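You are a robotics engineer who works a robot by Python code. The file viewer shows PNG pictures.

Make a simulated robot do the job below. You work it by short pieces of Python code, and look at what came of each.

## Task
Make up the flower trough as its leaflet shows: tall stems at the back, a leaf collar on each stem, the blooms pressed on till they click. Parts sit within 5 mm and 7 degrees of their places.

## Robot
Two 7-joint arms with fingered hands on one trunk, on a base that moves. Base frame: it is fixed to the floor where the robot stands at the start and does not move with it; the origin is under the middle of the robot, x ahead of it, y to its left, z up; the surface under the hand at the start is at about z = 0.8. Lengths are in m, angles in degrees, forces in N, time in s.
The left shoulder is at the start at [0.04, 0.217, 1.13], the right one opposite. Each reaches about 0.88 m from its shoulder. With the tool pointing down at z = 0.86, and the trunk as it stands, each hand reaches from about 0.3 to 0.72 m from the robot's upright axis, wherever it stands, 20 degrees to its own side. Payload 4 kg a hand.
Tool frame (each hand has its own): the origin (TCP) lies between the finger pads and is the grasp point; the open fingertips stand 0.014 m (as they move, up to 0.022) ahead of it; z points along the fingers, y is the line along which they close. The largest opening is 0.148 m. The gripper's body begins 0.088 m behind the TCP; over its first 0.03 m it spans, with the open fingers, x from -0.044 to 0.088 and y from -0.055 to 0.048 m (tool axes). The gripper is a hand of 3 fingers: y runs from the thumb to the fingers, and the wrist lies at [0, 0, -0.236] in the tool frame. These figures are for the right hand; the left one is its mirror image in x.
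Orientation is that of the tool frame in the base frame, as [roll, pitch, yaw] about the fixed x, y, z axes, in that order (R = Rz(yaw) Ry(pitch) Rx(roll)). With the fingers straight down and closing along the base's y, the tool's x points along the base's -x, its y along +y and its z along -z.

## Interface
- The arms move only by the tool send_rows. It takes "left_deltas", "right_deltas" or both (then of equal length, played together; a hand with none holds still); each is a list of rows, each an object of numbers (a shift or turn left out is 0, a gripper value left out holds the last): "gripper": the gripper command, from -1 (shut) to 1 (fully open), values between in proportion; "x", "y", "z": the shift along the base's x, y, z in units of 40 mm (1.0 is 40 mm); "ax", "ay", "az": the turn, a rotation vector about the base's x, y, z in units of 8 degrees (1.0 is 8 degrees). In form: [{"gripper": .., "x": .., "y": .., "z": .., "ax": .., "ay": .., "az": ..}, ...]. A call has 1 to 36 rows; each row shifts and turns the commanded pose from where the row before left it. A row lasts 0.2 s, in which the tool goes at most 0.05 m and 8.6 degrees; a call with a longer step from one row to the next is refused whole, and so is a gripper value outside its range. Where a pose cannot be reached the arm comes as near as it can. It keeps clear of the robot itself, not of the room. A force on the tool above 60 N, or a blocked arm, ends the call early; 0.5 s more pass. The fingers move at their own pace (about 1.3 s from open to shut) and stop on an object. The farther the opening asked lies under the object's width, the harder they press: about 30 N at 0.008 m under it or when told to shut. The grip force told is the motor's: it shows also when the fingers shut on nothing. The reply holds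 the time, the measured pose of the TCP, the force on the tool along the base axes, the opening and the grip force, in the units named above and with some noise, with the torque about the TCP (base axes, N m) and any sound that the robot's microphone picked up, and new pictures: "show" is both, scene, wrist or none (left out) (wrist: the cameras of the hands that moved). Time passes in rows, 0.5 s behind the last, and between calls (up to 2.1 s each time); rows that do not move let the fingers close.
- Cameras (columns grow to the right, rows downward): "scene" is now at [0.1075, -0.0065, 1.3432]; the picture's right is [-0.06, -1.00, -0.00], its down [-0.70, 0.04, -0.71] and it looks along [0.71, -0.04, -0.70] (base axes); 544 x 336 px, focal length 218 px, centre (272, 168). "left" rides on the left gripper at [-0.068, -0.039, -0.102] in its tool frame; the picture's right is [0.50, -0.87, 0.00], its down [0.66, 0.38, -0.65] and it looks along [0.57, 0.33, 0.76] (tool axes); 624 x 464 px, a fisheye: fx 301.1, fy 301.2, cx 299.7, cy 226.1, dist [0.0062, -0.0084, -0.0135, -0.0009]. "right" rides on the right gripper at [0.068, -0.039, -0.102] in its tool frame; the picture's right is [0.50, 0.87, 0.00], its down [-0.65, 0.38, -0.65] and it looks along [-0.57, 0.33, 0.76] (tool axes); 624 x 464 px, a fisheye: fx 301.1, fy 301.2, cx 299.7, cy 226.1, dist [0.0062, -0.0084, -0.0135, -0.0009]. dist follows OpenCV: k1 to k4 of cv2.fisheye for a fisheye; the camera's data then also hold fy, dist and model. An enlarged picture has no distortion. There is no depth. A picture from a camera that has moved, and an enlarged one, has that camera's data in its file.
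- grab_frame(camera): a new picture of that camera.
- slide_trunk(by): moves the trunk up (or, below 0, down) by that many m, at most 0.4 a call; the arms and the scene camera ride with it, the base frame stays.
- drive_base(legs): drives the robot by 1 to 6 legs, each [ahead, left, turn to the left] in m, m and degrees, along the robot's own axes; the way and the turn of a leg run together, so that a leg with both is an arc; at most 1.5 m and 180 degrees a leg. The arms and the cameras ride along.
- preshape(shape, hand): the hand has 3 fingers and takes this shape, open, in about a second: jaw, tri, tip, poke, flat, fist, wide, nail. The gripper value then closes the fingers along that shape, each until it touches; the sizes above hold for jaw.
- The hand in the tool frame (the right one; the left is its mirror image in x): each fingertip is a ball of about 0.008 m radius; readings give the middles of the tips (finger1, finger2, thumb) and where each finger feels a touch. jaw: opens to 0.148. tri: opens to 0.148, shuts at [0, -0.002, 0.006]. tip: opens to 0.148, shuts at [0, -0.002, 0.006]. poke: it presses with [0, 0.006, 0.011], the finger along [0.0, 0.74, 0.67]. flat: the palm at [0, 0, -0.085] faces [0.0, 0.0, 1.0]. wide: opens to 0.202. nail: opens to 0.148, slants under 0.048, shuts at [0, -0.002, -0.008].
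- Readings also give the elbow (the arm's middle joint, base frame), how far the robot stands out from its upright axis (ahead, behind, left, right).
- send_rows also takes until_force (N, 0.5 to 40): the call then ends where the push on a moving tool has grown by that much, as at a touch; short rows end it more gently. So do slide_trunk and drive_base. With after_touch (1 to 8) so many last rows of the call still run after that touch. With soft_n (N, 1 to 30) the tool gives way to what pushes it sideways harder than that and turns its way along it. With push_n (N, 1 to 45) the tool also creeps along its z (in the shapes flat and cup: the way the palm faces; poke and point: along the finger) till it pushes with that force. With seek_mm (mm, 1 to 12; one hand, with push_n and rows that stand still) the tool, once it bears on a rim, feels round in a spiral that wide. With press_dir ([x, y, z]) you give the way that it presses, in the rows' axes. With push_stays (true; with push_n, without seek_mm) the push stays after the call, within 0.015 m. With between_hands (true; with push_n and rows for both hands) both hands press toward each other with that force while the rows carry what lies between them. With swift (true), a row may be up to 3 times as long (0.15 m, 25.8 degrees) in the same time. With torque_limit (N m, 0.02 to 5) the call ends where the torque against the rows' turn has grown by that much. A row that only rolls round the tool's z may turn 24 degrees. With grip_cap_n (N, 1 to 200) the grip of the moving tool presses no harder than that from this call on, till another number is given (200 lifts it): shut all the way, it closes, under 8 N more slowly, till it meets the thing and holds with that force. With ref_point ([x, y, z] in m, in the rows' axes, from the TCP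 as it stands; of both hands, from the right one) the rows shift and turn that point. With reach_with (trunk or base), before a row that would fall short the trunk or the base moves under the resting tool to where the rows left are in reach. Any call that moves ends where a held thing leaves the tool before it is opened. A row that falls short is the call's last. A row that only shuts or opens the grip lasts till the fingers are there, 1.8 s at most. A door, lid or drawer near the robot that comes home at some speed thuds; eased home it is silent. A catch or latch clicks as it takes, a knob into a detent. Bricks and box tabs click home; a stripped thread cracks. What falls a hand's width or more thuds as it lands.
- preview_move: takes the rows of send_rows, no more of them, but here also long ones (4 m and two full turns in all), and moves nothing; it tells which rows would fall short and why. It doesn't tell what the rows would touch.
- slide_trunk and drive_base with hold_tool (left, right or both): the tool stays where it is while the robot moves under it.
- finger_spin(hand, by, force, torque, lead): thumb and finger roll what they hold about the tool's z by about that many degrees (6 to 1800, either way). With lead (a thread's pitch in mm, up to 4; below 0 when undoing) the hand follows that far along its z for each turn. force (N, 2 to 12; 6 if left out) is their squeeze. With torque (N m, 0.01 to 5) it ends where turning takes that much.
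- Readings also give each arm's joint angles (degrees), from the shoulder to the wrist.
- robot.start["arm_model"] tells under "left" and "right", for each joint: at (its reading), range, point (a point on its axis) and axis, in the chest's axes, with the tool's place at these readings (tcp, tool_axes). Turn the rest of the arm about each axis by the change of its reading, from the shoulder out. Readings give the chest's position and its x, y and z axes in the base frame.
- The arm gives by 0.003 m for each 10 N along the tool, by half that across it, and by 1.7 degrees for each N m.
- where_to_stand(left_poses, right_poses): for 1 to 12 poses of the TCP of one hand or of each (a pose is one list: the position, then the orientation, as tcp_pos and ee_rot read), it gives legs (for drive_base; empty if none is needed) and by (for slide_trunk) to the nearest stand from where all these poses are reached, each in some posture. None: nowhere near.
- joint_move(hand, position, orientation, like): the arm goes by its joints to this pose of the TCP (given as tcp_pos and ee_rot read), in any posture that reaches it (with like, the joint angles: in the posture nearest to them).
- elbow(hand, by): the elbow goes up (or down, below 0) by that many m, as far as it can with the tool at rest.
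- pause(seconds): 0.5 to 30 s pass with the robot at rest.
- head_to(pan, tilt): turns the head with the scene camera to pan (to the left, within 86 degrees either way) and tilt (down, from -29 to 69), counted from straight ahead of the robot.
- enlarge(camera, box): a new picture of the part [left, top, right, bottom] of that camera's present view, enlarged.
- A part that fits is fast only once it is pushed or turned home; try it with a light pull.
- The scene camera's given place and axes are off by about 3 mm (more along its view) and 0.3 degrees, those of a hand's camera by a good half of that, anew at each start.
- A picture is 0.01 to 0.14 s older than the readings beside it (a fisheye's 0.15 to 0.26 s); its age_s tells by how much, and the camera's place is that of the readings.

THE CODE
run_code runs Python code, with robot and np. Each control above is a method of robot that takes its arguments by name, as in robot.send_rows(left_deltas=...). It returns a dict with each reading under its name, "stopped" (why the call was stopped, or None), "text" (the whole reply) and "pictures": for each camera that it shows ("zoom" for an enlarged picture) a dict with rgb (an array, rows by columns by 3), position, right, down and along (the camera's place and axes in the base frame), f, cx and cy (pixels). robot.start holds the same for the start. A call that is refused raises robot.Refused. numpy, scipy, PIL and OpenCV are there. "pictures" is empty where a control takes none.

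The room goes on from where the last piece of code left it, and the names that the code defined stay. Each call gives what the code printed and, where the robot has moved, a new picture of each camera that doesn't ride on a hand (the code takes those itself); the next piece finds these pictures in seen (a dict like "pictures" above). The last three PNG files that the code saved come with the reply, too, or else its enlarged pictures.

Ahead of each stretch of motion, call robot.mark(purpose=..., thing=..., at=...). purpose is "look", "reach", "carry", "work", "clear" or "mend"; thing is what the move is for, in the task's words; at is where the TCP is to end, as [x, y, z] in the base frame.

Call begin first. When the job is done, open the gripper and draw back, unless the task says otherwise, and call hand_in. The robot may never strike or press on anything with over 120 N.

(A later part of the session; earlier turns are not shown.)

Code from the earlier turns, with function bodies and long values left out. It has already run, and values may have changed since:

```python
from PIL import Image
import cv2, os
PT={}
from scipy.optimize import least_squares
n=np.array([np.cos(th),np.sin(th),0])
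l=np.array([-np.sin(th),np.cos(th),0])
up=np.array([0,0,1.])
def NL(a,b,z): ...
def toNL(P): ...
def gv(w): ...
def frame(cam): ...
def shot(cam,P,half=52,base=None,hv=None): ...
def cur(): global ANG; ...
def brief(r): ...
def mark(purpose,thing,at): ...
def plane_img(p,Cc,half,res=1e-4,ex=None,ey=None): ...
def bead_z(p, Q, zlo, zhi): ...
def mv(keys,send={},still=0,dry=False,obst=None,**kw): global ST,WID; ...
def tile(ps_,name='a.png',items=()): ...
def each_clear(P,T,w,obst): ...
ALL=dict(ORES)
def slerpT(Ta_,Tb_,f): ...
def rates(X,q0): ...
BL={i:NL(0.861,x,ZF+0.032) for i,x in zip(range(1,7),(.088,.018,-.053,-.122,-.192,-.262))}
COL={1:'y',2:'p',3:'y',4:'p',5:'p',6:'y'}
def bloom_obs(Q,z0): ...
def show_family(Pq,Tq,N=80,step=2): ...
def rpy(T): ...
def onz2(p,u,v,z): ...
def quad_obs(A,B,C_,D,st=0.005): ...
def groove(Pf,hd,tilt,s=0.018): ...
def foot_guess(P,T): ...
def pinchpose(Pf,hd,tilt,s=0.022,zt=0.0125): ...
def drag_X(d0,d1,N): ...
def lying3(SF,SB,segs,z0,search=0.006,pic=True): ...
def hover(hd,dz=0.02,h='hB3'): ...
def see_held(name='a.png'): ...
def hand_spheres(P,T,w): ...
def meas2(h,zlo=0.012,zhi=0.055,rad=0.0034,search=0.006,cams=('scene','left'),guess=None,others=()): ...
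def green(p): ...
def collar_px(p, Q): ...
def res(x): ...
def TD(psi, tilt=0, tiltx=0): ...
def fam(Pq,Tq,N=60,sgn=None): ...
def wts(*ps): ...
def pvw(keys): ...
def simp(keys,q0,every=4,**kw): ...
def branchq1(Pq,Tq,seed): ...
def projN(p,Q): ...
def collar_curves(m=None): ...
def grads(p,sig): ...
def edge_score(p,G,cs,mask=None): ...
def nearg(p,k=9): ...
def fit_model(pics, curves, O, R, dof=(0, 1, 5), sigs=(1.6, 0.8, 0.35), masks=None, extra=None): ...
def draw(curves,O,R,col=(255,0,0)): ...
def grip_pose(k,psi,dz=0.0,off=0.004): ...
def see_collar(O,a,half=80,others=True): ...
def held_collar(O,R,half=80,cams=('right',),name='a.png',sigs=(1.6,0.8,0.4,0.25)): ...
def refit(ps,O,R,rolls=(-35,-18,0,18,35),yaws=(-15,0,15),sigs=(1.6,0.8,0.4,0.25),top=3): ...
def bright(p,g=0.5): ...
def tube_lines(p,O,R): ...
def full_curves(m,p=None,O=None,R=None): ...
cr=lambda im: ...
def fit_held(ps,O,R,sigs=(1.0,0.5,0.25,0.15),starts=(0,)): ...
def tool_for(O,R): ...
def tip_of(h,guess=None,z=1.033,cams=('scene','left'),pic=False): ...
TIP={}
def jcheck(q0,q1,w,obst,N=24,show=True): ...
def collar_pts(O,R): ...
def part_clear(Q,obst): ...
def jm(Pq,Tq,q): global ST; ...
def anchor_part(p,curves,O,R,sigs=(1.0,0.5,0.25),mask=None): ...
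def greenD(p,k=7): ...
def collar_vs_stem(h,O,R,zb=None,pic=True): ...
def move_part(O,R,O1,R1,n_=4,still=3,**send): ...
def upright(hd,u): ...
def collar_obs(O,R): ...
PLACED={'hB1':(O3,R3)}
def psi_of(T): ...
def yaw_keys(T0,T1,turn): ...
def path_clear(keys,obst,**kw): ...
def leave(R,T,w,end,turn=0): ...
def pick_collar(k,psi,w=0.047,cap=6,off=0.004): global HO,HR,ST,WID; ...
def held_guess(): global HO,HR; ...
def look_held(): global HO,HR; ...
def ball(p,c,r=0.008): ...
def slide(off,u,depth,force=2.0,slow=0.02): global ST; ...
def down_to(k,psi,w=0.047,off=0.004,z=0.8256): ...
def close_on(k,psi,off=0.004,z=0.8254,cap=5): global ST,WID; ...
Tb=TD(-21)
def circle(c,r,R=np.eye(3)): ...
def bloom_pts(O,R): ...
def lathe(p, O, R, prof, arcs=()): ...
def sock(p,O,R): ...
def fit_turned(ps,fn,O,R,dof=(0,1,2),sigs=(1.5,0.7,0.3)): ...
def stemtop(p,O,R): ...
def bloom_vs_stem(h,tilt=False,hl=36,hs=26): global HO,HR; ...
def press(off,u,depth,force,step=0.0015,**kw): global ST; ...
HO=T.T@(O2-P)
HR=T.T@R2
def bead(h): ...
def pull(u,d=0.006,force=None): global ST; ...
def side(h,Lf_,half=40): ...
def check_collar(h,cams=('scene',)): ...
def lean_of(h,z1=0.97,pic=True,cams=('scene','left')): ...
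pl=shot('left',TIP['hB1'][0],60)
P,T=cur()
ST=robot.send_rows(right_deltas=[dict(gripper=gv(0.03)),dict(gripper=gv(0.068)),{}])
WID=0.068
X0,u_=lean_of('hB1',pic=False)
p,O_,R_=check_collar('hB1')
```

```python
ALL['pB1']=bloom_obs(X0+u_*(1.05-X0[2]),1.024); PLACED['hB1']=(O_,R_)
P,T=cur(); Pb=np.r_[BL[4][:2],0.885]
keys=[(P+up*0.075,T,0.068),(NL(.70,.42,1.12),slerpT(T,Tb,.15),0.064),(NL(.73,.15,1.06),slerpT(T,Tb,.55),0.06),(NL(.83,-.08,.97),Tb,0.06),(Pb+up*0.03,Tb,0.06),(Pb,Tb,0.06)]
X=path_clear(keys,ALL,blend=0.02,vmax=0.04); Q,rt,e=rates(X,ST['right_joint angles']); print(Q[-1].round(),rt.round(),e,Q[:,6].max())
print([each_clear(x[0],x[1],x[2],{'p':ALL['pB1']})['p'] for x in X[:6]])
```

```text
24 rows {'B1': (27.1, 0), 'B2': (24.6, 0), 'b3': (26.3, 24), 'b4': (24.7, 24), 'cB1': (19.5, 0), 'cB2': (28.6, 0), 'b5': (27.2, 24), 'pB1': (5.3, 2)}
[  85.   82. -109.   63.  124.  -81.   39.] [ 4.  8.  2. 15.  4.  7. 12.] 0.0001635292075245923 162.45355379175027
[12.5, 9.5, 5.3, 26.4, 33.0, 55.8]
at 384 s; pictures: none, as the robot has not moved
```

```python
mark('reach','pink bloom',np.r_[BL[4][:2],0.845]); mv(keys,blend=0.02,vmax=0.04,still=2)
def see_bloom(i,half=75,zr=0.8425):
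    Q=np.r_[BL[i][:2],zr]; pr=shot('right',Q,half); im,g=plane_img(pr,Q,0.036,2e-4,n,l); im=im+3
    m=(im[...,0]>1.9*im[...,1]) if COL[i]=='p' else (im[...,1]>2.1*im[...,2])
    m=cv2.morphologyEx(m.astype(np.uint8),cv2.MORPH_OPEN,np.ones((5,5),np.uint8)); cs_,_=cv2.findContours(m,cv2.RETR_EXTERNAL,cv2.CHAIN_APPROX_NONE); cn=max(cs_,key=cv2.contourArea)
    hull=cv2.convexHull(cn)[:,0]*2e-4+g[0]; v=toNL(Q-pr['position'])[:2]; a0=np.arctan2(v[1],v[0]); aa=a0+np.radians(np.linspace(-100,100,41)); E=np.c_[np.cos(aa),np.sin(aa)]
    hs=(hull@E.T).max(0); s=least_squares(lambda x:E@x[:2]+x[2]-hs,[0,0,.026],loss='soft_l1',f_scale=5e-4); c=Q+n*s.x[0]+l*s.x[1]; P,T=cur()
    print('bloom',i,toNL(c),'r %.1f'%(s.x[2]*1e3),'rms %.2f'%(s.fun.std()*1e3),'in tool',(T.T@(c-P)*1e3).round(1)); tile([pr,shot('left',Q,12)],items=[(circle(c,s.x[2]),(0,0,255))]); return c,s.x[2]
c,r_=see_bloom(4)
X0,u_=lean_of('hB1',pic=False)
```

```text
rows 26 at [ 0.8622 -0.1212  0.8865] err mm [1.2 0.8 1.5]
t 390.4 stop None F [0.4, 0.2, -0.6] M [-0.01, 0.0, -0.01] w 0.0605 grip 0.0 q [  84   83 -105   65  123  -83   41] el [ 0.6  -0.17  1.21]
    right_mean force: [-0.06, 0.01, -0.35]
    right_fingertips: [[0.033, 0.0195, 0.0068], [-0.0332, 0.0192, 0.0062], [-0.0005, -0.0384, 0.006]]
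bloom 4 [ 0.8628 -0.1197  0.8425] r 26.3 rms 0.44 in tool [ 1.4  0.7 44. ]
hB1 lean (n,l) deg [ 0.01 -0.5 ] offset at hole [-0.5 -0.4  0. ]
at 390 s; pictures: scene, a.png
```

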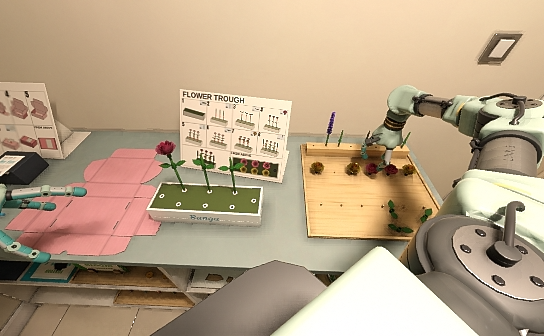

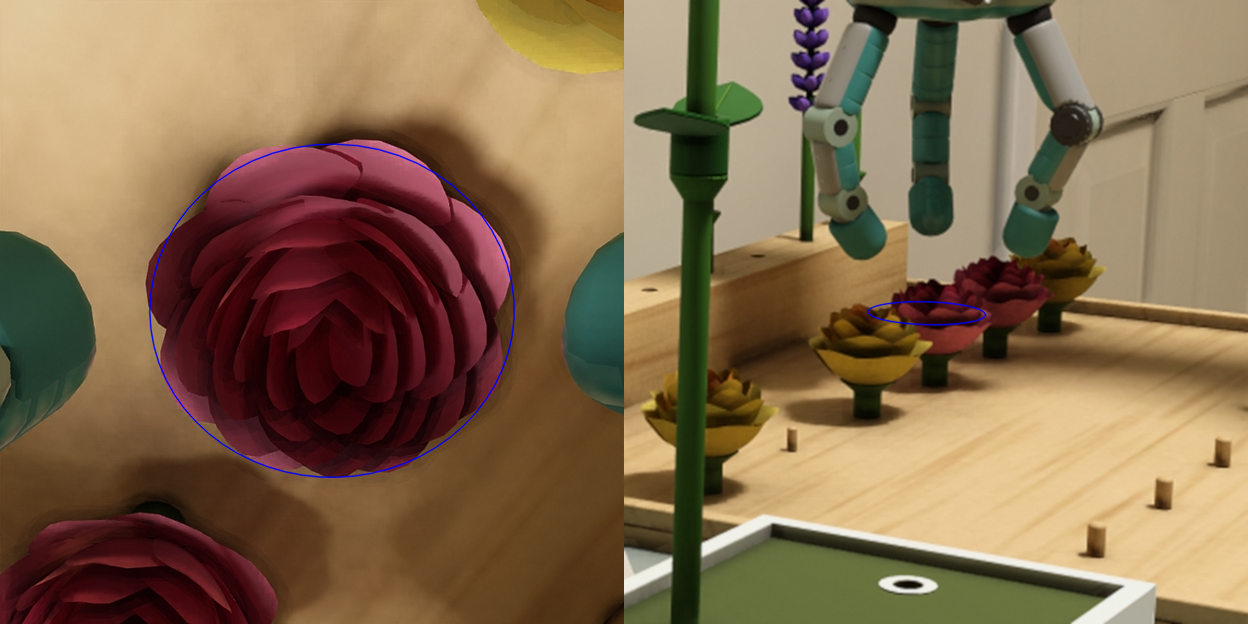

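```python
def pick_bloom(i,c,T_,z=0.8475,cap=10):
    global ST,WID,HO,HR
    Pg=np.r_[c[:2],z]; mv([(Pg+up*0.02,T_,0.059),(Pg,T_,0.059)],vmax=0.012,ease=2,blend=0.01,still=2)
    c,r_=see_bloom(i,100); P,T=cur(); d=np.r_[c[:2],z]-P; print('step',(d*1e3).round(1))
    rows=[dict(x=float(d[0]/.04),y=float(d[1]/.04),z=float(d[2]/.04))] if np.linalg.norm(d)>0.0008 else []
    ST=robot.send_rows(right_deltas=rows+[dict(gripper=-1.0),dict()],grip_cap_n=cap); WID=0.048; brief(ST); P,T=cur(); print(toNL(P))
    HO=T.T@(np.r_[P[:2],0.81]-P); HR=T.T@upright(psi_of(T)+90,up); ALL.pop('b%d'%i,None)
    tile([shot('right',c,100),shot('left',c,12)])
pick_bloom(4,c,Tb)
```

```text
rows 7 at [ 0.8602 -0.1186  0.8485] err mm [-2.6  1.2  1. ]
t 391.9 stop None F [-0.9, -0.2, 0.0] M [0.0, -0.02, 0.01] w 0.0585 grip 0.0 q [  77   80 -106   62  124  -75   36] el [ 0.61 -0.16  1.2 ]
    right_mean force: [-0.34, -0.51, -0.3]
    right_fingertips: [[0.0311, 0.0183, 0.0057], [-0.0332, 0.0192, 0.0062], [-0.0005, -0.0384, 0.006]]
bloom 4 [ 0.8623 -0.1224  0.8425] r 26.1 rms 0.49 in tool [-3.8  2.2  6. ]
step [ 0.7 -4.3 -1. ]
t 393.2 stop None F [-0.6, 0.6, -0.4] M [0.02, 0.03, 0.01] w 0.0457 grip 10.6 q [  77   80 -106   60  124  -75   35] el [ 0.61 -0.16  1.2 ]
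    right_mean force: [-0.47, 0.16, 0.0]
    right_fingertips: [[0.0271, 0.0161, 0.0063], [-0.0275, 0.0143, 0.0056], [0.0001, -0.03, 0.0057]]
    right_touch: [[0.0235, 0.013, 0.006], [-0.0221, 0.0121, 0.0044], [0.0009, -0.0264, 0.0063]]
[ 0.8635 -0.1231  0.8456]
at 393 s; pictures: scene, a.png
```

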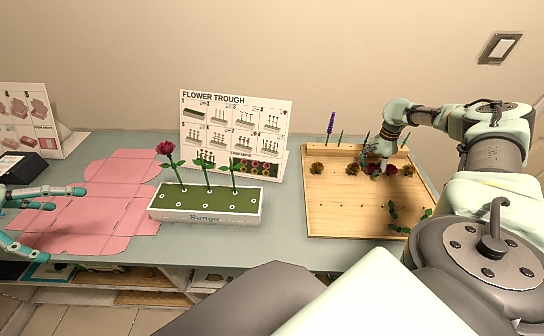

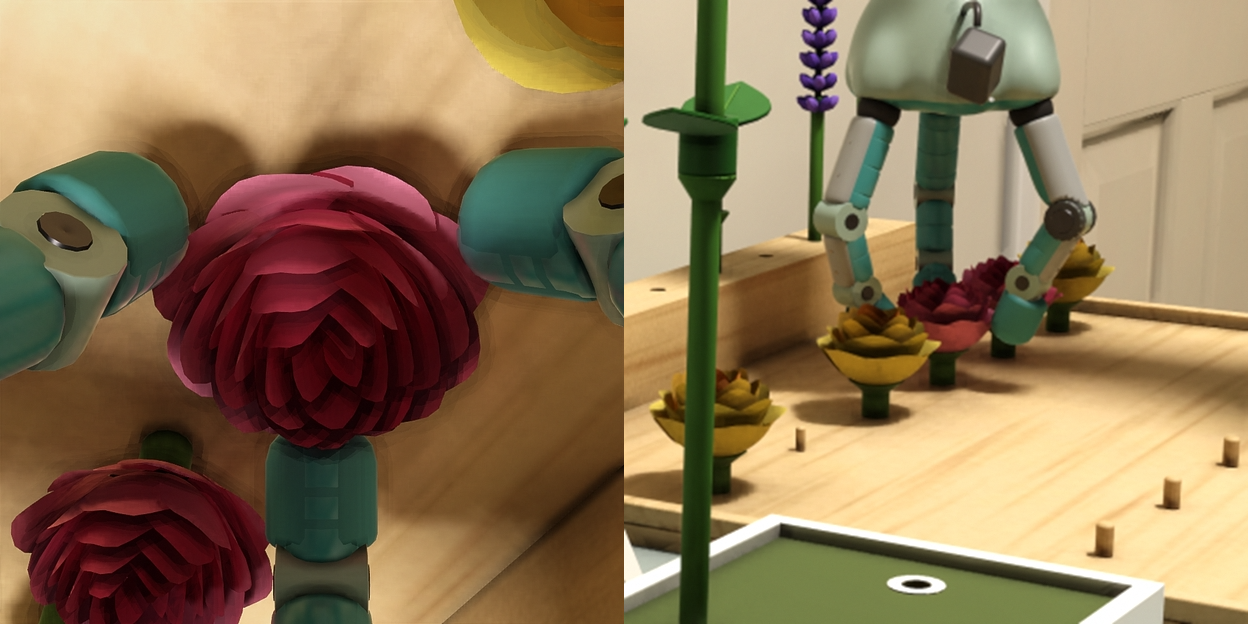

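```python
def carry_bloom(h,hd=40,gap=0.012,via=None,dry=False):
    Tp,u=TIP[h]; P,T=cur(); Pt,Tt=tool_for(Tp+u*gap,upright(hd,u)); m=yaw_keys(T,Tt,(psi_of(Tt)-psi_of(T)+180)%360-180); lt=toNL(Pt)[1]
    keys=[(P+up*0.03,T),(P+up*0.07,T),(NL(.78,.02,1.02),m(.3)),(NL(.72,min(.27,lt-.12),1.10),m(.75)),(Pt+up*0.014-l*0.02,m(.98)),(Pt+up*0.006,Tt),(Pt,Tt)]
    X=path_clear(keys,ALL,blend=0.02); Q,rt,e=rates(X,ST['right_joint angles']); print(Q[-1].round(),round(e,4),Q[:,6].max().round(),[part_clear(bloom_pts(x[0]+x[1]@HO,x[1]@HR),ALL) for x in X[1::2]])
    if dry: return
    mark('carry',('pink' if h[1]=='B' else 'yellow')+' bloom',Pt-up*(gap+0.0095)); mv(keys,blend=0.02,still=2)
TIP['hB2']=tip_of('hB2',z=1.0328)
carry_bloom('hB2')
O2,R2,off,Tn=bloom_vs_stem('hB2',hl=32)
```

```text
[('scene', 'r3.40', 'sc2.13', 'w1.00', [-0.0, -0.0]), ('left', 'r3.25', 'sc1.58', 'w1.00', [0.0, 0.0])]
hB2 tip [0.7094 0.4598 1.0328] lean [ 0.6  -2.44] shifts [array([ 0.1, -0.1,  0.1]), array([1.7, 0.3, 0.3])]
23 rows {'B2': (38.8, 23), 'b3': (5.9, 0), 'floor': (20.4, 0), 'b5': (5.4, 0)}
[ 104.   24.  -99.   75.  138. -107.  149.] 0.0002 150.0 [(12, 'floor'), (50, 'b3'), (67, 'b3'), (112, 'b3'), (157, 'b1'), (166, 'leaflet'), (158, 'leaflet'), (124, 'cB3'), (82, 'B3'), (30, 'B3'), (33, 'B2'), (8, 'B2')]
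rows 25 at [0.7119 0.4571 1.0817] err mm [ 1.3 -0.9  1.4]
t 399.0 stop None F [0.5, 0.6, -0.1] M [-0.01, 0.0, 0.02] w 0.0425 grip 9.8 q [ 106   25 -102   78  139 -104  149] el [0.67 0.17 1.32]
    right_mean force: [-0.15, -0.16, -0.19]
    right_fingertips: [[0.026, 0.0139, 0.0052], [-0.0216, 0.0118, 0.0048], [-0.0002, -0.0284, 0.0059]]
    right_touch: [[0.0255, 0.0136, 0.0135], [-0.0196, 0.0115, 0.0048], [0.0015, -0.0214, 0.0057]]
   shifts [array([ 0. , -0.1,  1.3]), array([0. , 0. , 0.1])]
tip [0.709  0.4593 1.0328] sc 1.24 socket [0.7088 0.4573 1.0388] sc 0.94 in tool [-2.4 -1.1 42.9] tilt vs stem (n,l) [-0.4  0.1] 
   stem axis minus socket (n,l) mm [0.31 1.87 0.  ] gap 6.0
at 399 s; pictures: scene, a.png
```

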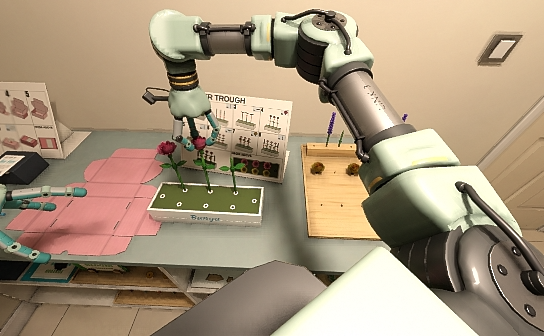

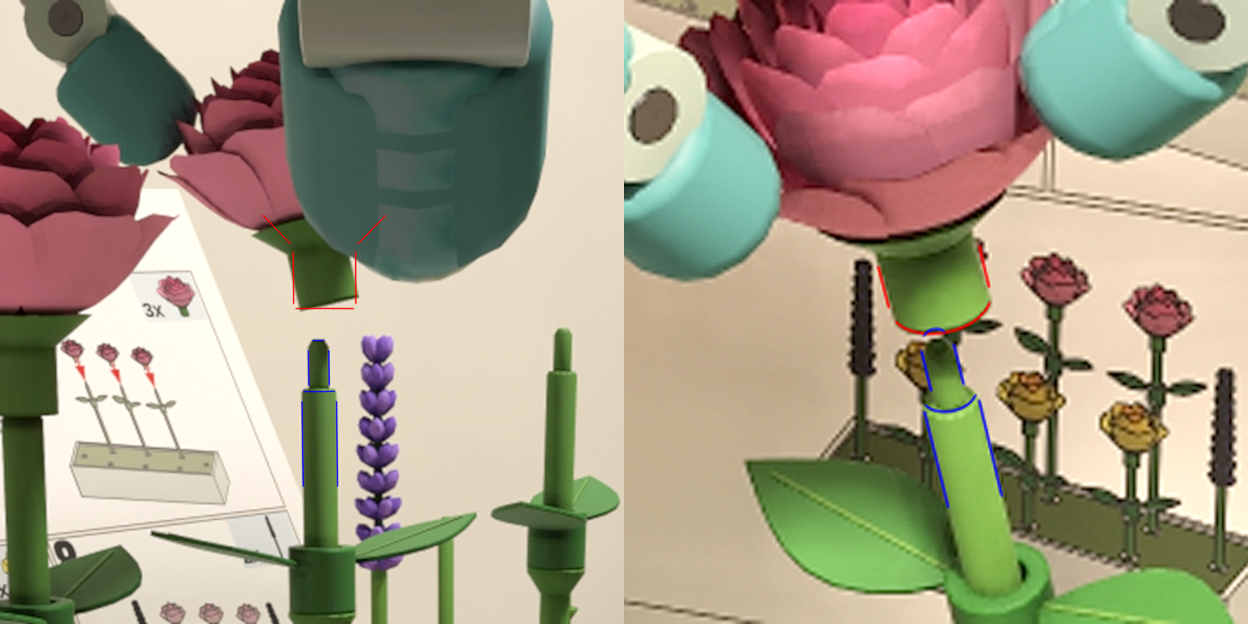

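```python
Tp,u=TIP['hB2']; P,T=cur(); sd=NL(np.cos(np.radians(23)),np.sin(np.radians(23)),0)
ub=u+sd*np.radians(10.5); ub/=np.linalg.norm(ub); HO=T.T@(O2-n*0.0005-P); HR=T.T@upright(40,ub)
_sock=sock
def sock(p,O,R): return lathe(p,O,R,[(6.1,0,6.1,9)],[(6.1,0)])
O2,R2,off,Tn=bloom_vs_stem('hB2',hl=26,hs=20)
```

```text
shifts [array([-0. , -0.1,  1.3]), array([0.1, 0. , 0.1])]
tip [0.709  0.4593 1.0328] sc 1.23 socket [0.708  0.4568 1.0394] sc 1.29 in tool [-3.1 -1.6 42.3] tilt vs stem (n,l) [9.5 4.1] 
   stem axis minus socket (n,l) mm [1.16 2.26 0.  ] gap 6.6
at 399 s; pictures: a.png
```

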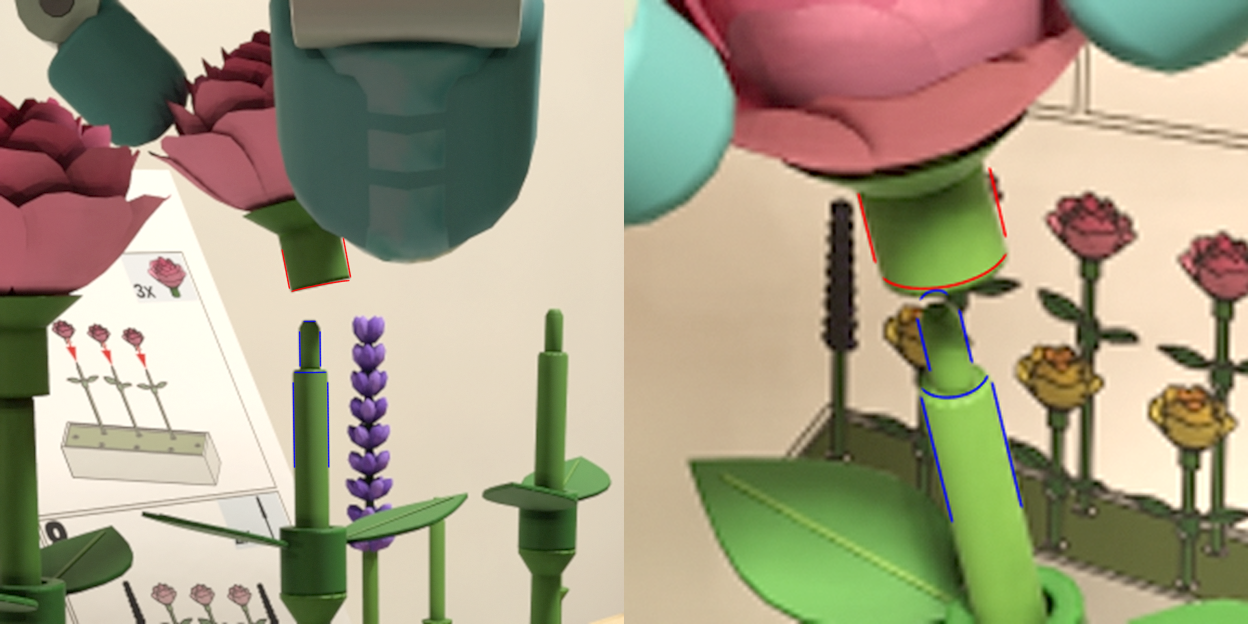

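```python
mark('work','pink bloom',cur()[0]-up*0.016); P,T=cur(); HO=T.T@(O2-P); HR=T.T@R2
rows=[dict(x=float(off[0]/.04),y=float(off[1]/.04),z=-0.002/.04),dict(z=-0.001/.04)]+[dict(z=-0.002/.04)]*4
P0,_=cur(); ST=robot.send_rows(right_deltas=rows,until_force=2.0,grip_cap_n=7); P1,_=cur(); print('moved mm',(toNL(P1-P0)*1e3).round(2)); brief(ST)
c=Tn-up*0.002; tile([bright(shot('left',c,26),0.7),bright(shot('scene',c,24),0.7)])
```

```text
moved mm [  1.91   2.82 -11.07]
t 400.8 stop None F [-0.5, -0.3, 0.5] M [0.0, 0.0, 0.0] w 0.0429 grip 7.2 q [ 105   25 -102   77  138 -103  148] el [0.67 0.17 1.31]
    right_fingertips: [[0.026, 0.0139, 0.0052], [-0.0237, 0.0128, 0.0049], [0.0005, -0.0264, 0.0052]]
    right_touch: [[0.0255, 0.0142, 0.0138], [-0.0194, 0.0121, 0.0065], [0.0009, -0.0219, 0.0051]]
at 401 s; pictures: scene, a.png
```

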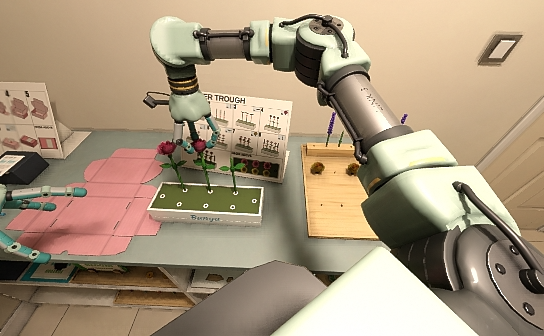

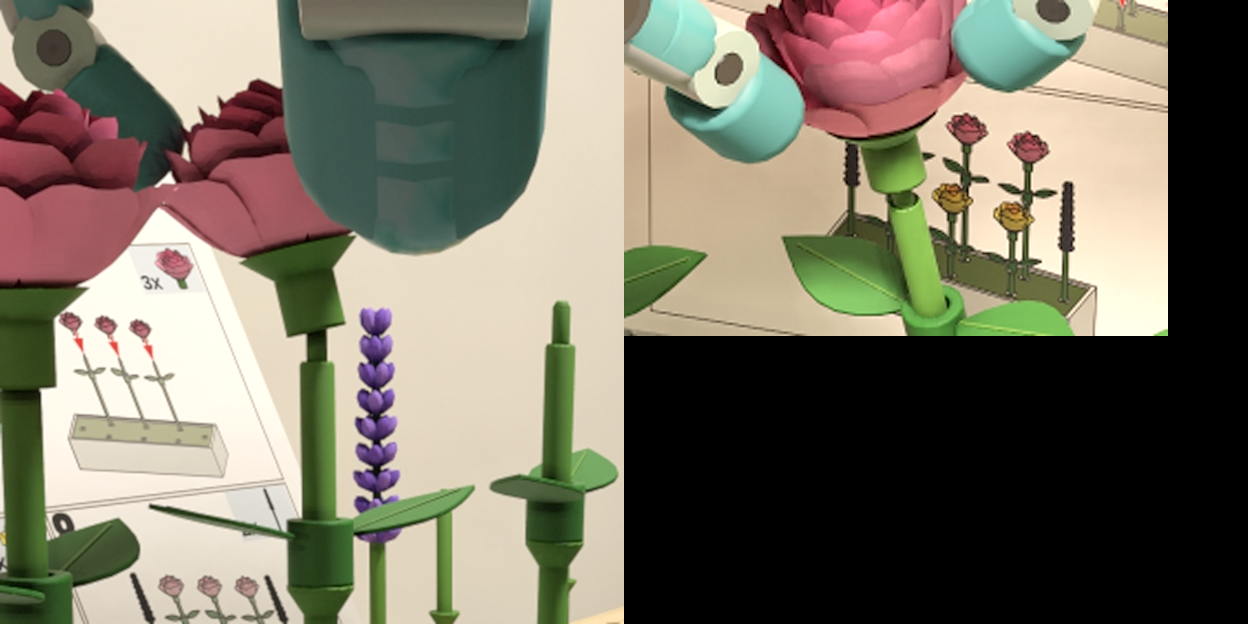

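```python
P,T=cur(); O=P+T@HO; ub=u+sd*np.radians(12.5); ub/=np.linalg.norm(ub); R=upright(40,ub); HR=T.T@R
uv=up-l*0.004; uv/=np.linalg.norm(uv); H=PT['hB2']; dlt=(H+uv*(O[2]-H[2]))-(Tn+u*(O[2]-Tn[2])); dlt[2]=0; print(toNL(dlt)*1e3)
move_part(O,R,O+dlt*0.85-up*0.002,upright(40,uv),n_=5,still=2)
X0,u_=lean_of('hB2',pic=False); c=Tn-up*0.002; tile([bright(shot('left',c,26),0.7),bright(shot('scene',c,24),0.7)])
```

```text
[-4.1524  6.0918  0.    ]
at [0.6996 0.4634 1.0671] err mm [-1.   0.8 -1.3] deg [ 0.02  0.21 -0.04]
t 402.6 stop None F [-0.1, 0.2, -0.1] M [-0.02, -0.01, 0.03] w 0.043 grip 6.8 q [ 108   26 -104   93  122  -96  161] el [0.67 0.16 1.33]
    right_mean force: [-0.02, -0.02, -0.26]
    right_fingertips: [[0.026, 0.0139, 0.0052], [-0.0237, 0.0128, 0.0049], [0.0005, -0.0264, 0.0052]]
    right_touch: [[0.025, 0.0138, 0.0131], [-0.0192, 0.0118, 0.0055], [0.0024, -0.022, 0.0058]]
hB2 lean (n,l) deg [ 0.31 -0.55] offset at hole [-0.4  0.2  0. ]
at 403 s; pictures: scene, a.png
```

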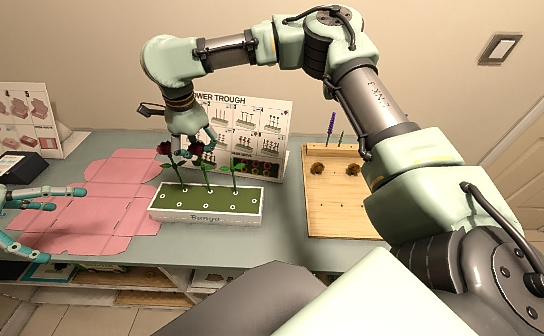

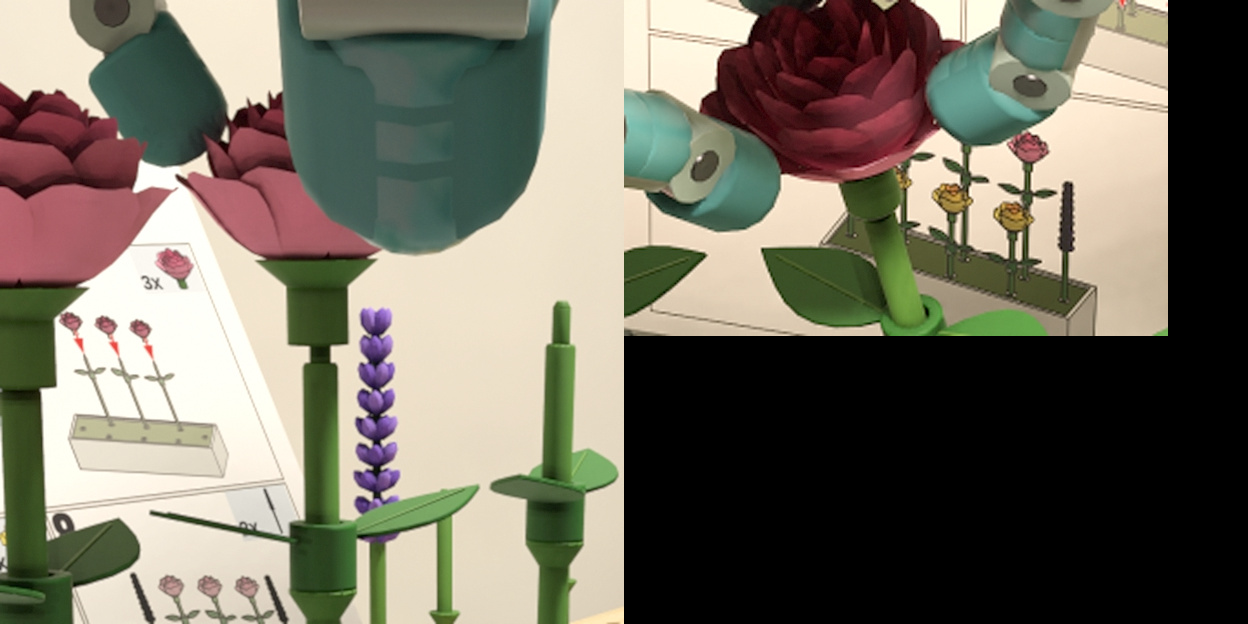

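```python
Lf=frame('left'); press(np.zeros(3),up,0.007,5.0,step=0.0015)
pA=side('hB2',Lf,34); X0,u_=lean_of('hB2',pic=False); tile([bright(pA,0.7),bright(shot('scene',c,24),0.7)])
```

```text
moved mm [ 0.5   0.15 -2.71] z 1.0644
t 404.6 stop stopped in row 6 (right hand): the force on the tool changed by as much as was asked; the commanded pose now lies on the row's line, as far along as the tool got F [0.2, -0.2, 2.0] M [0.05, 0.02, -0.04] w 0.0438 grip 7.0 q [ 107   26 -104   93  121  -95  160] el [0.67 0.16 1.32]
    right_fingertips: [[0.0257, 0.0144, 0.0057], [-0.0237, 0.0128, 0.0049], [0.0005, -0.0264, 0.0052]]
    right_touch: [[0.0246, 0.0155, 0.0125], [-0.0199, 0.0118, 0.0056], [0.001, -0.0221, 0.0061]]
    heard: snap
    stopped in row 6 (right hand): the force on the tool changed by as much as was asked; the commanded pose now lies on the row's line, as far along as the tool got
hB2 lean (n,l) deg [ 0.62 -0.36] offset at hole [-0.2  0.3  0. ]
at 405 s; pictures: scene, a.png
```

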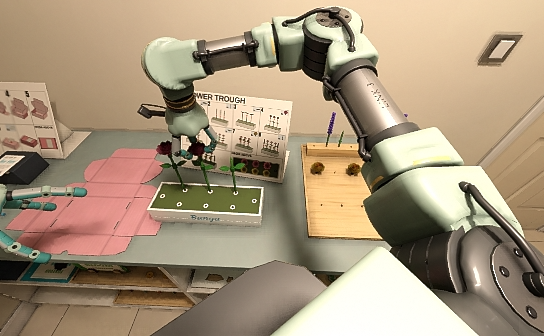

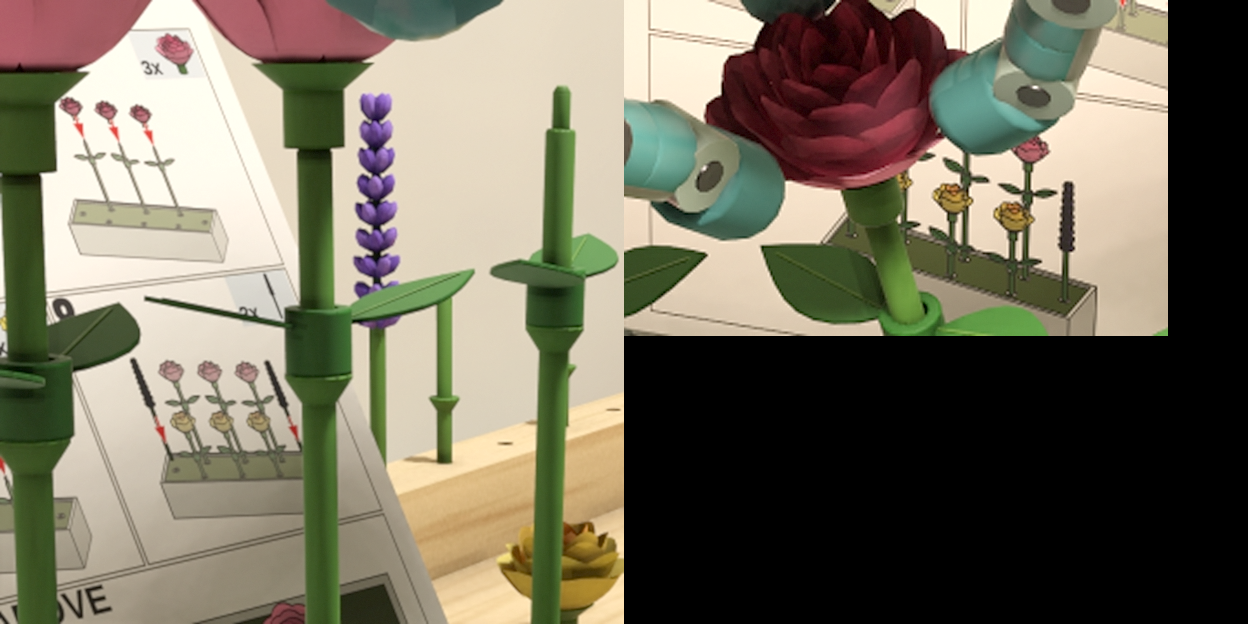

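```python
def pull_test(h,Lf,pA,half=34,d=0.006):
    global ST
    P0,_=cur(); ST=robot.send_rows(right_deltas=[dict(z=d/3/.04)]*3+[{}]); P1,_=cur(); print('pulled mm',(toNL(P1-P0)*1e3).round(2)); brief(ST)
    pB=side(h,Lf,half); Image.fromarray(np.hstack([np.asarray(bright(p,0.7)['rgb'])[::-1,::-1][:,120:520] for p in (pA,pB)])).save('a.png')
pull_test('hB2',Lf,pA)
X0,u_=lean_of('hB2',pic=False); p,O_,R_=check_collar('hB2')
```

```text
pulled mm [-1.02 -1.19  4.42]
t 405.4 stop None F [1.3, -0.3, -0.7] M [0.01, 0.0, -0.01] w 0.0435 grip 6.9 q [ 108   26 -104   93  122  -96  160] el [0.67 0.16 1.33]
    right_fingertips: [[0.0268, 0.0142, 0.0058], [-0.0231, 0.0141, 0.0049], [0.0005, -0.0264, 0.0052]]
    right_touch: [[0.0243, 0.0148, 0.0119], [-0.0192, 0.0132, 0.005], [0.0024, -0.0223, 0.0065]]
hB2 lean (n,l) deg [ 0.25 -0.25] offset at hole [ 0.2 -0.5  0. ]
hB2 collar [0.709  0.4672 0.9796] heading 49.9 sc 1.04
at 405 s; pictures: scene, a.png
```

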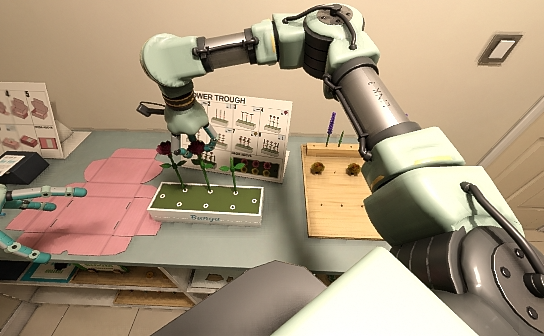

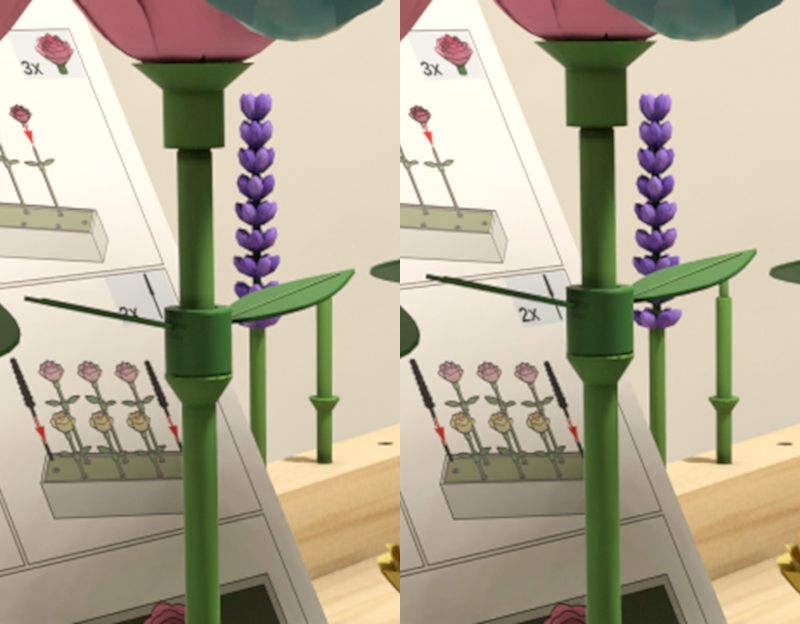

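```python
def set_back(h,yaw=0.,d=np.zeros(3),w=0.066,depth=0.007):
    global ST,WID
    P,T=cur(); c=np.r_[PT[h][:2],P[2]]
    rows=[dict(x=float(d[0]/2/.04),y=float(d[1]/2/.04),z=-0.0015/.04,az=yaw/16)]*2+[dict(z=-0.001/.04)]*int(round((depth-0.003)/0.001))
    ST=robot.send_rows(right_deltas=rows,until_force=1.8); print(ST['stopped'] is not None,ST['right_ft_force'],toNL(cur()[0]))
    lean_of(h,z1=PLACED[h][0][2]-0.009,pic=False)
    mark('clear',('pink' if h[1]=='B' else 'yellow')+' bloom',cur()[0]+up*0.05)
    ST=robot.send_rows(right_deltas=[dict(gripper=gv(w)),{}]); WID=w; brief(ST)
    X0,u_=lean_of(h,z1=PLACED[h][0][2]-0.009,pic=False); p,O_,R_=check_collar(h); PLACED[h]=(O_,R_); ALL['c'+h[1:]]=collar_obs(O_,R_)
    zt=TIP[h][0][2]; ALL['p'+h[1:]]=bloom_obs(X0+u_*(zt+0.017-X0[2]),zt-0.0095); ALL[h[1:]]=(np.array([X0+u_*s for s in np.linspace(0,zt-X0[2],50)]),0.0045)
    tile([shot('left',TIP[h][0]-up*0.01,50),p],items=draw(collar_curves(),O_,R_))
set_back('hB2',yaw=-2.0)
P,T=cur(); Pb=np.r_[BL[5][:2],0.885]
keys=[(P+up*0.05,T,0.066),(NL(.70,.33,1.115),slerpT(T,Tb,.15),0.064),(NL(.73,.08,1.06),slerpT(T,Tb,.55),0.06),(NL(.82,-.14,.97),Tb,0.06),(Pb+up*0.03,Tb,0.06),(Pb,Tb,0.06)]
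X=path_clear(keys,ALL,blend=0.02,vmax=0.04); Q,rt,e=rates(X,ST['right_joint angles']); print(Q[-1].round(),rt.round(),e,Q[:,6].max())
```

```text
True [0.3, 0.8, 1.2] [0.6996 0.4632 1.065 ]
hB2 lean (n,l) deg [ 0.3  -0.32] offset at hole [ 0.2 -0.7  0. ]
t 408.6 stop None F [-0.1, 0.8, 0.5] M [0.01, 0.01, -0.03] w 0.0649 grip 0.0 q [ 108   25 -105   93  122  -95  162] el [0.67 0.16 1.33]
    right_mean force: [-0.04, -0.22, 0.67]
    right_fingertips: [[0.0348, 0.0196, 0.006], [-0.0347, 0.0202, 0.0059], [-0.0002, -0.042, 0.0056]]
hB2 lean (n,l) deg [-0.11 -0.35] offset at hole [ 0.  -0.6  0. ]
hB2 collar [0.7029 0.4643 0.9796] heading 46.9 sc 0.99
23 rows {'B2': (34.2, 0), 'B3': (35.3, 0), 'b5': (25.1, 23), 'b6': (27.2, 23), 'pB1': (38.5, 0), 'pB2': (5.8, 0)}
[  95.   82. -127.   51.  135.  -78.   22.] [ 6.  6.  5. 12.  5.  9. 12.] 0.0001232966607550326 161.34311073366513
at 409 s; pictures: scene, a.png
```

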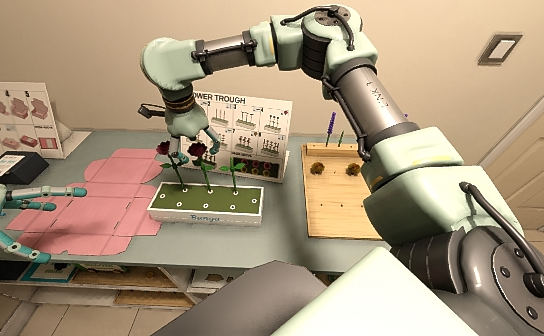

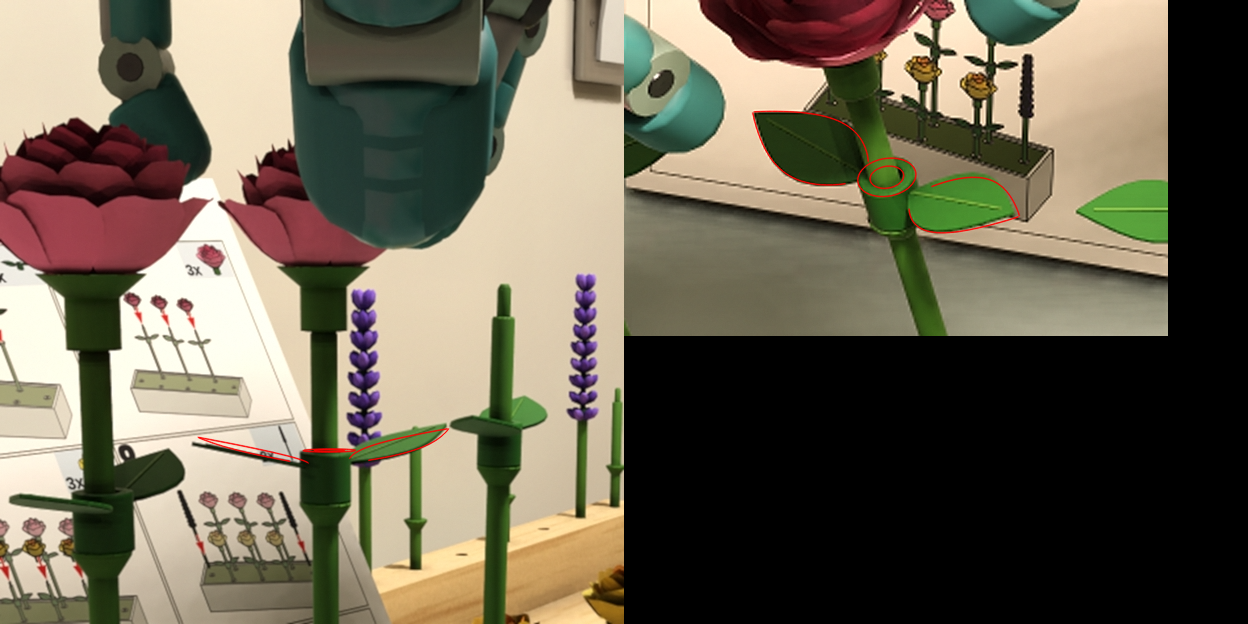

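```python
mark('reach','pink bloom',np.r_[BL[5][:2],0.843]); mv(keys,blend=0.02,vmax=0.04,still=2)
c,r_=see_bloom(5)
def pick_bloom(i,c,T_,z=0.8442,cap=9):
    global ST,WID,HO,HR
    Pg=np.r_[c[:2],z]+n*0.0015-l*0.002; mv([(Pg+up*0.02,T_,0.059),(Pg,T_,0.059)],vmax=0.012,ease=2,blend=0.01,still=2)
    c,r_=see_bloom(i,100); P,T=cur(); d=np.r_[c[:2],z-0.0005]-P; print('step',(d*1e3).round(1))
    rows=[dict(x=float(d[0]/.04),y=float(d[1]/.04),z=float(d[2]/.04))] if np.linalg.norm(d)>0.0012 else []
    ST=robot.send_rows(right_deltas=rows+[dict(gripper=-1.0),dict()],grip_cap_n=cap); WID=0.048; brief(ST); P,T=cur(); print(toNL(P))
    HO=T.T@(np.r_[P[:2],0.81]-P); HR=T.T@upright(psi_of(T)+90,up); ALL.pop('b%d'%i,None)
    tile([shot('right',c,100),shot('left',c,12)])
pick_bloom(5,c,Tb)
```

```text
rows 25 at [ 0.8609 -0.1929  0.8843] err mm [-0.1 -0.9 -0.7]
t 414.4 stop None F [-0.4, -0.7, -0.1] M [-0.03, -0.03, -0.01] w 0.06 grip 0.1 q [  90   84 -116   54  129  -80   27] el [ 0.59 -0.18  1.22]
    right_mean force: [0.12, 0.11, -0.02]
    right_fingertips: [[0.0328, 0.0187, 0.0062], [-0.0326, 0.0189, 0.0069], [0.0005, -0.0383, 0.0061]]
bloom 5 [ 0.8615 -0.1903  0.8425] r 26.1 rms 0.43 in tool [ 2.7  0.4 41.8]
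rows 7 at [ 0.8636 -0.1921  0.8444] err mm [0.7 0.1 0.2]
t 415.8 stop None F [0.0, 0.7, -0.6] M [-0.02, -0.01, -0.01] w 0.06 grip 0.0 q [  80   80 -117   48  136  -73   19] el [ 0.61 -0.16  1.2 ]
    right_mean force: [0.61, 0.04, -0.1]
    right_fingertips: [[0.0328, 0.0187, 0.0062], [-0.0326, 0.0189, 0.0069], [0.0005, -0.0383, 0.0061]]
bloom 5 [ 0.863  -0.1913  0.8425] r 25.6 rms 0.40 in tool [ 0.8 -0.7  1.9]
step [-0.3  1.  -0.7]
t 417.2 stop None F [0.5, 0.3, 0.2] M [0.02, 0.01, 0.01] w 0.0469 grip 9.3 q [  80   80 -117   49  135  -72   19] el [ 0.6  -0.16  1.2 ]
    right_mean force: [-0.58, 0.22, 0.15]
    right_fingertips: [[0.0279, 0.0151, 0.0054], [-0.0277, 0.0161, 0.006], [0.0005, -0.0307, 0.006]]
    right_touch: [[0.0213, 0.0127, 0.0053], [-0.0232, 0.0132, 0.0062], [-0.0009, -0.0248, 0.006]]
[ 0.8637 -0.1904  0.8451]
at 417 s; pictures: scene, a.png
```

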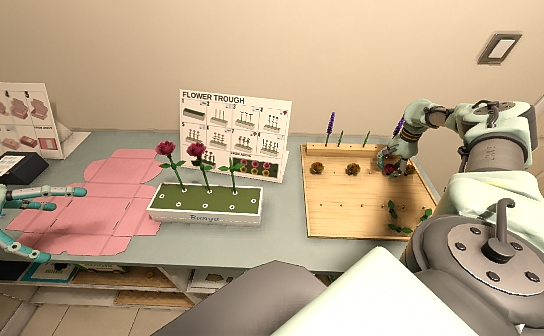

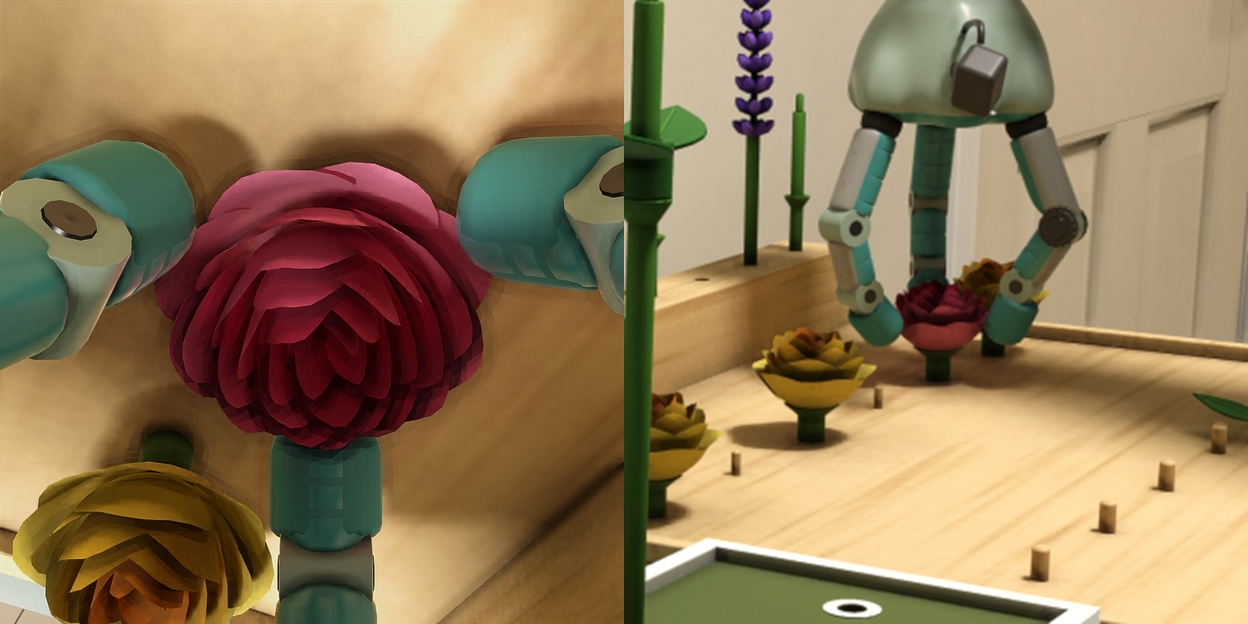

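```python
ST=robot.send_rows(right_deltas=[dict(gripper=gv(0.054)),dict(z=-0.0035/.04),{},dict(gripper=-1.0),dict()],grip_cap_n=9); brief(ST); P,T=cur(); print(toNL(P))
c,r_=see_bloom(5,100); print('camera height over rim',(102+(P[2]-.8425)*1e3)*26.3/(r_*1e3))
HO=T.T@(-up*0.0325); HR=T.T@upright(psi_of(T)+90,up)
```

```text
t 420.2 stop None F [0.5, 0.2, 1.1] M [0.01, -0.01, -0.01] w 0.0242 grip 0.0 q [  79   80 -117   48  136  -72   18] el [ 0.61 -0.16  1.2 ]
    right_mean force: [0.22, 0.05, 0.07]
    right_fingertips: [[0.0172, 0.0103, 0.0064], [-0.017, 0.0095, 0.0059], [-0.0004, -0.0211, 0.0057]]
[ 0.8618 -0.1894  0.8407]
bloom 5 [ 0.8712 -0.1993  0.8425] r 29.6 rms 1.44 in tool [-9.9  9.3 -1.8]
camera height over rim 89.00978438223646
at 420 s; pictures: scene, a.png
```

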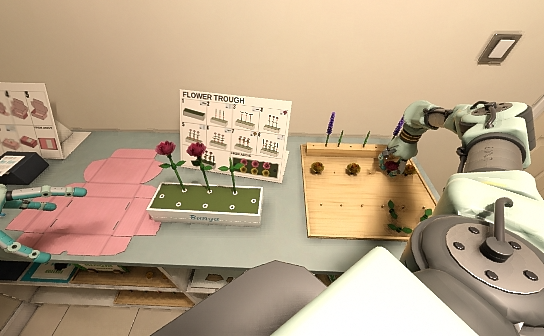

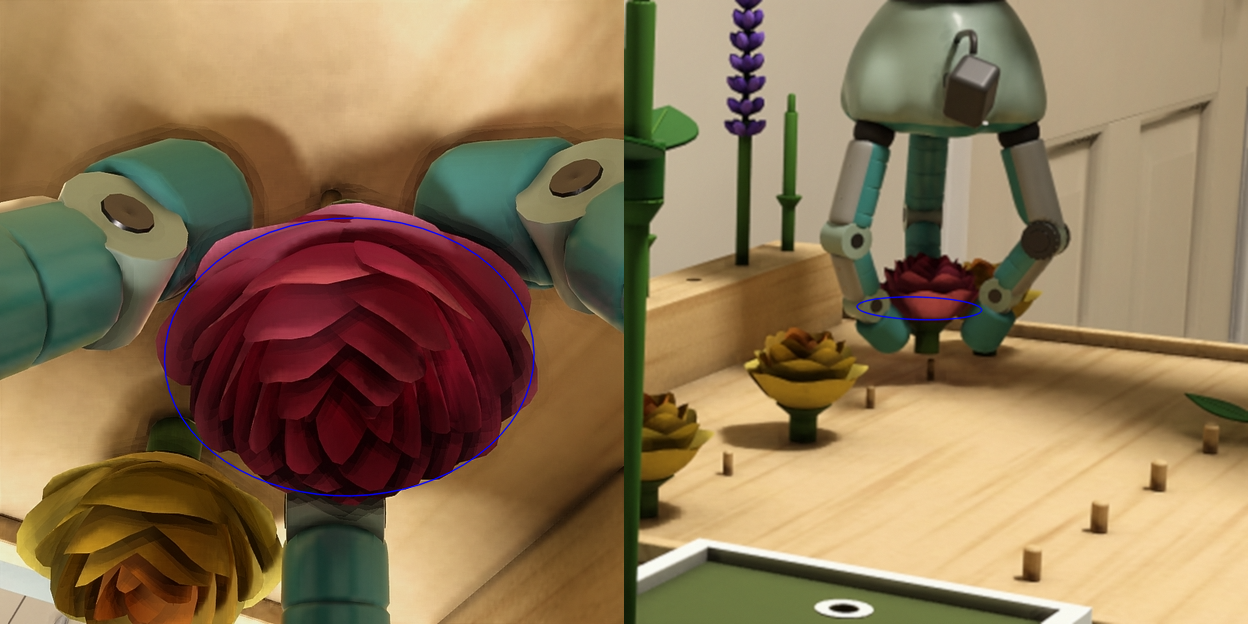

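```python
ST=robot.send_rows(right_deltas=[dict(gripper=-1.0),{},{}],grip_cap_n=8); WID=0.019; brief(ST); P,T=cur()
tile([shot('right',P+up*0.01,100),bright(shot('left',P,12),0.7),bright(shot('scene',P,20),0.7)])
```

```text
t 421.2 stop None F [0.7, 0.3, 0.2] M [0.03, -0.04, -0.01] w 0.0179 grip 8.4 q [  79   80 -117   48  136  -72   18] el [ 0.61 -0.16  1.2 ]
    right_mean force: [0.02, 0.18, 0.13]
    right_fingertips: [[0.0131, 0.0083, 0.0047], [-0.0111, 0.0059, 0.0035], [0.0, -0.0141, 0.004]]
    right_touch: [[0.0239, 0.0144, -0.016], [-0.0095, 0.007, -0.0005], [-0.0002, -0.0198, -0.0178]]
at 421 s; pictures: scene, a.png
```

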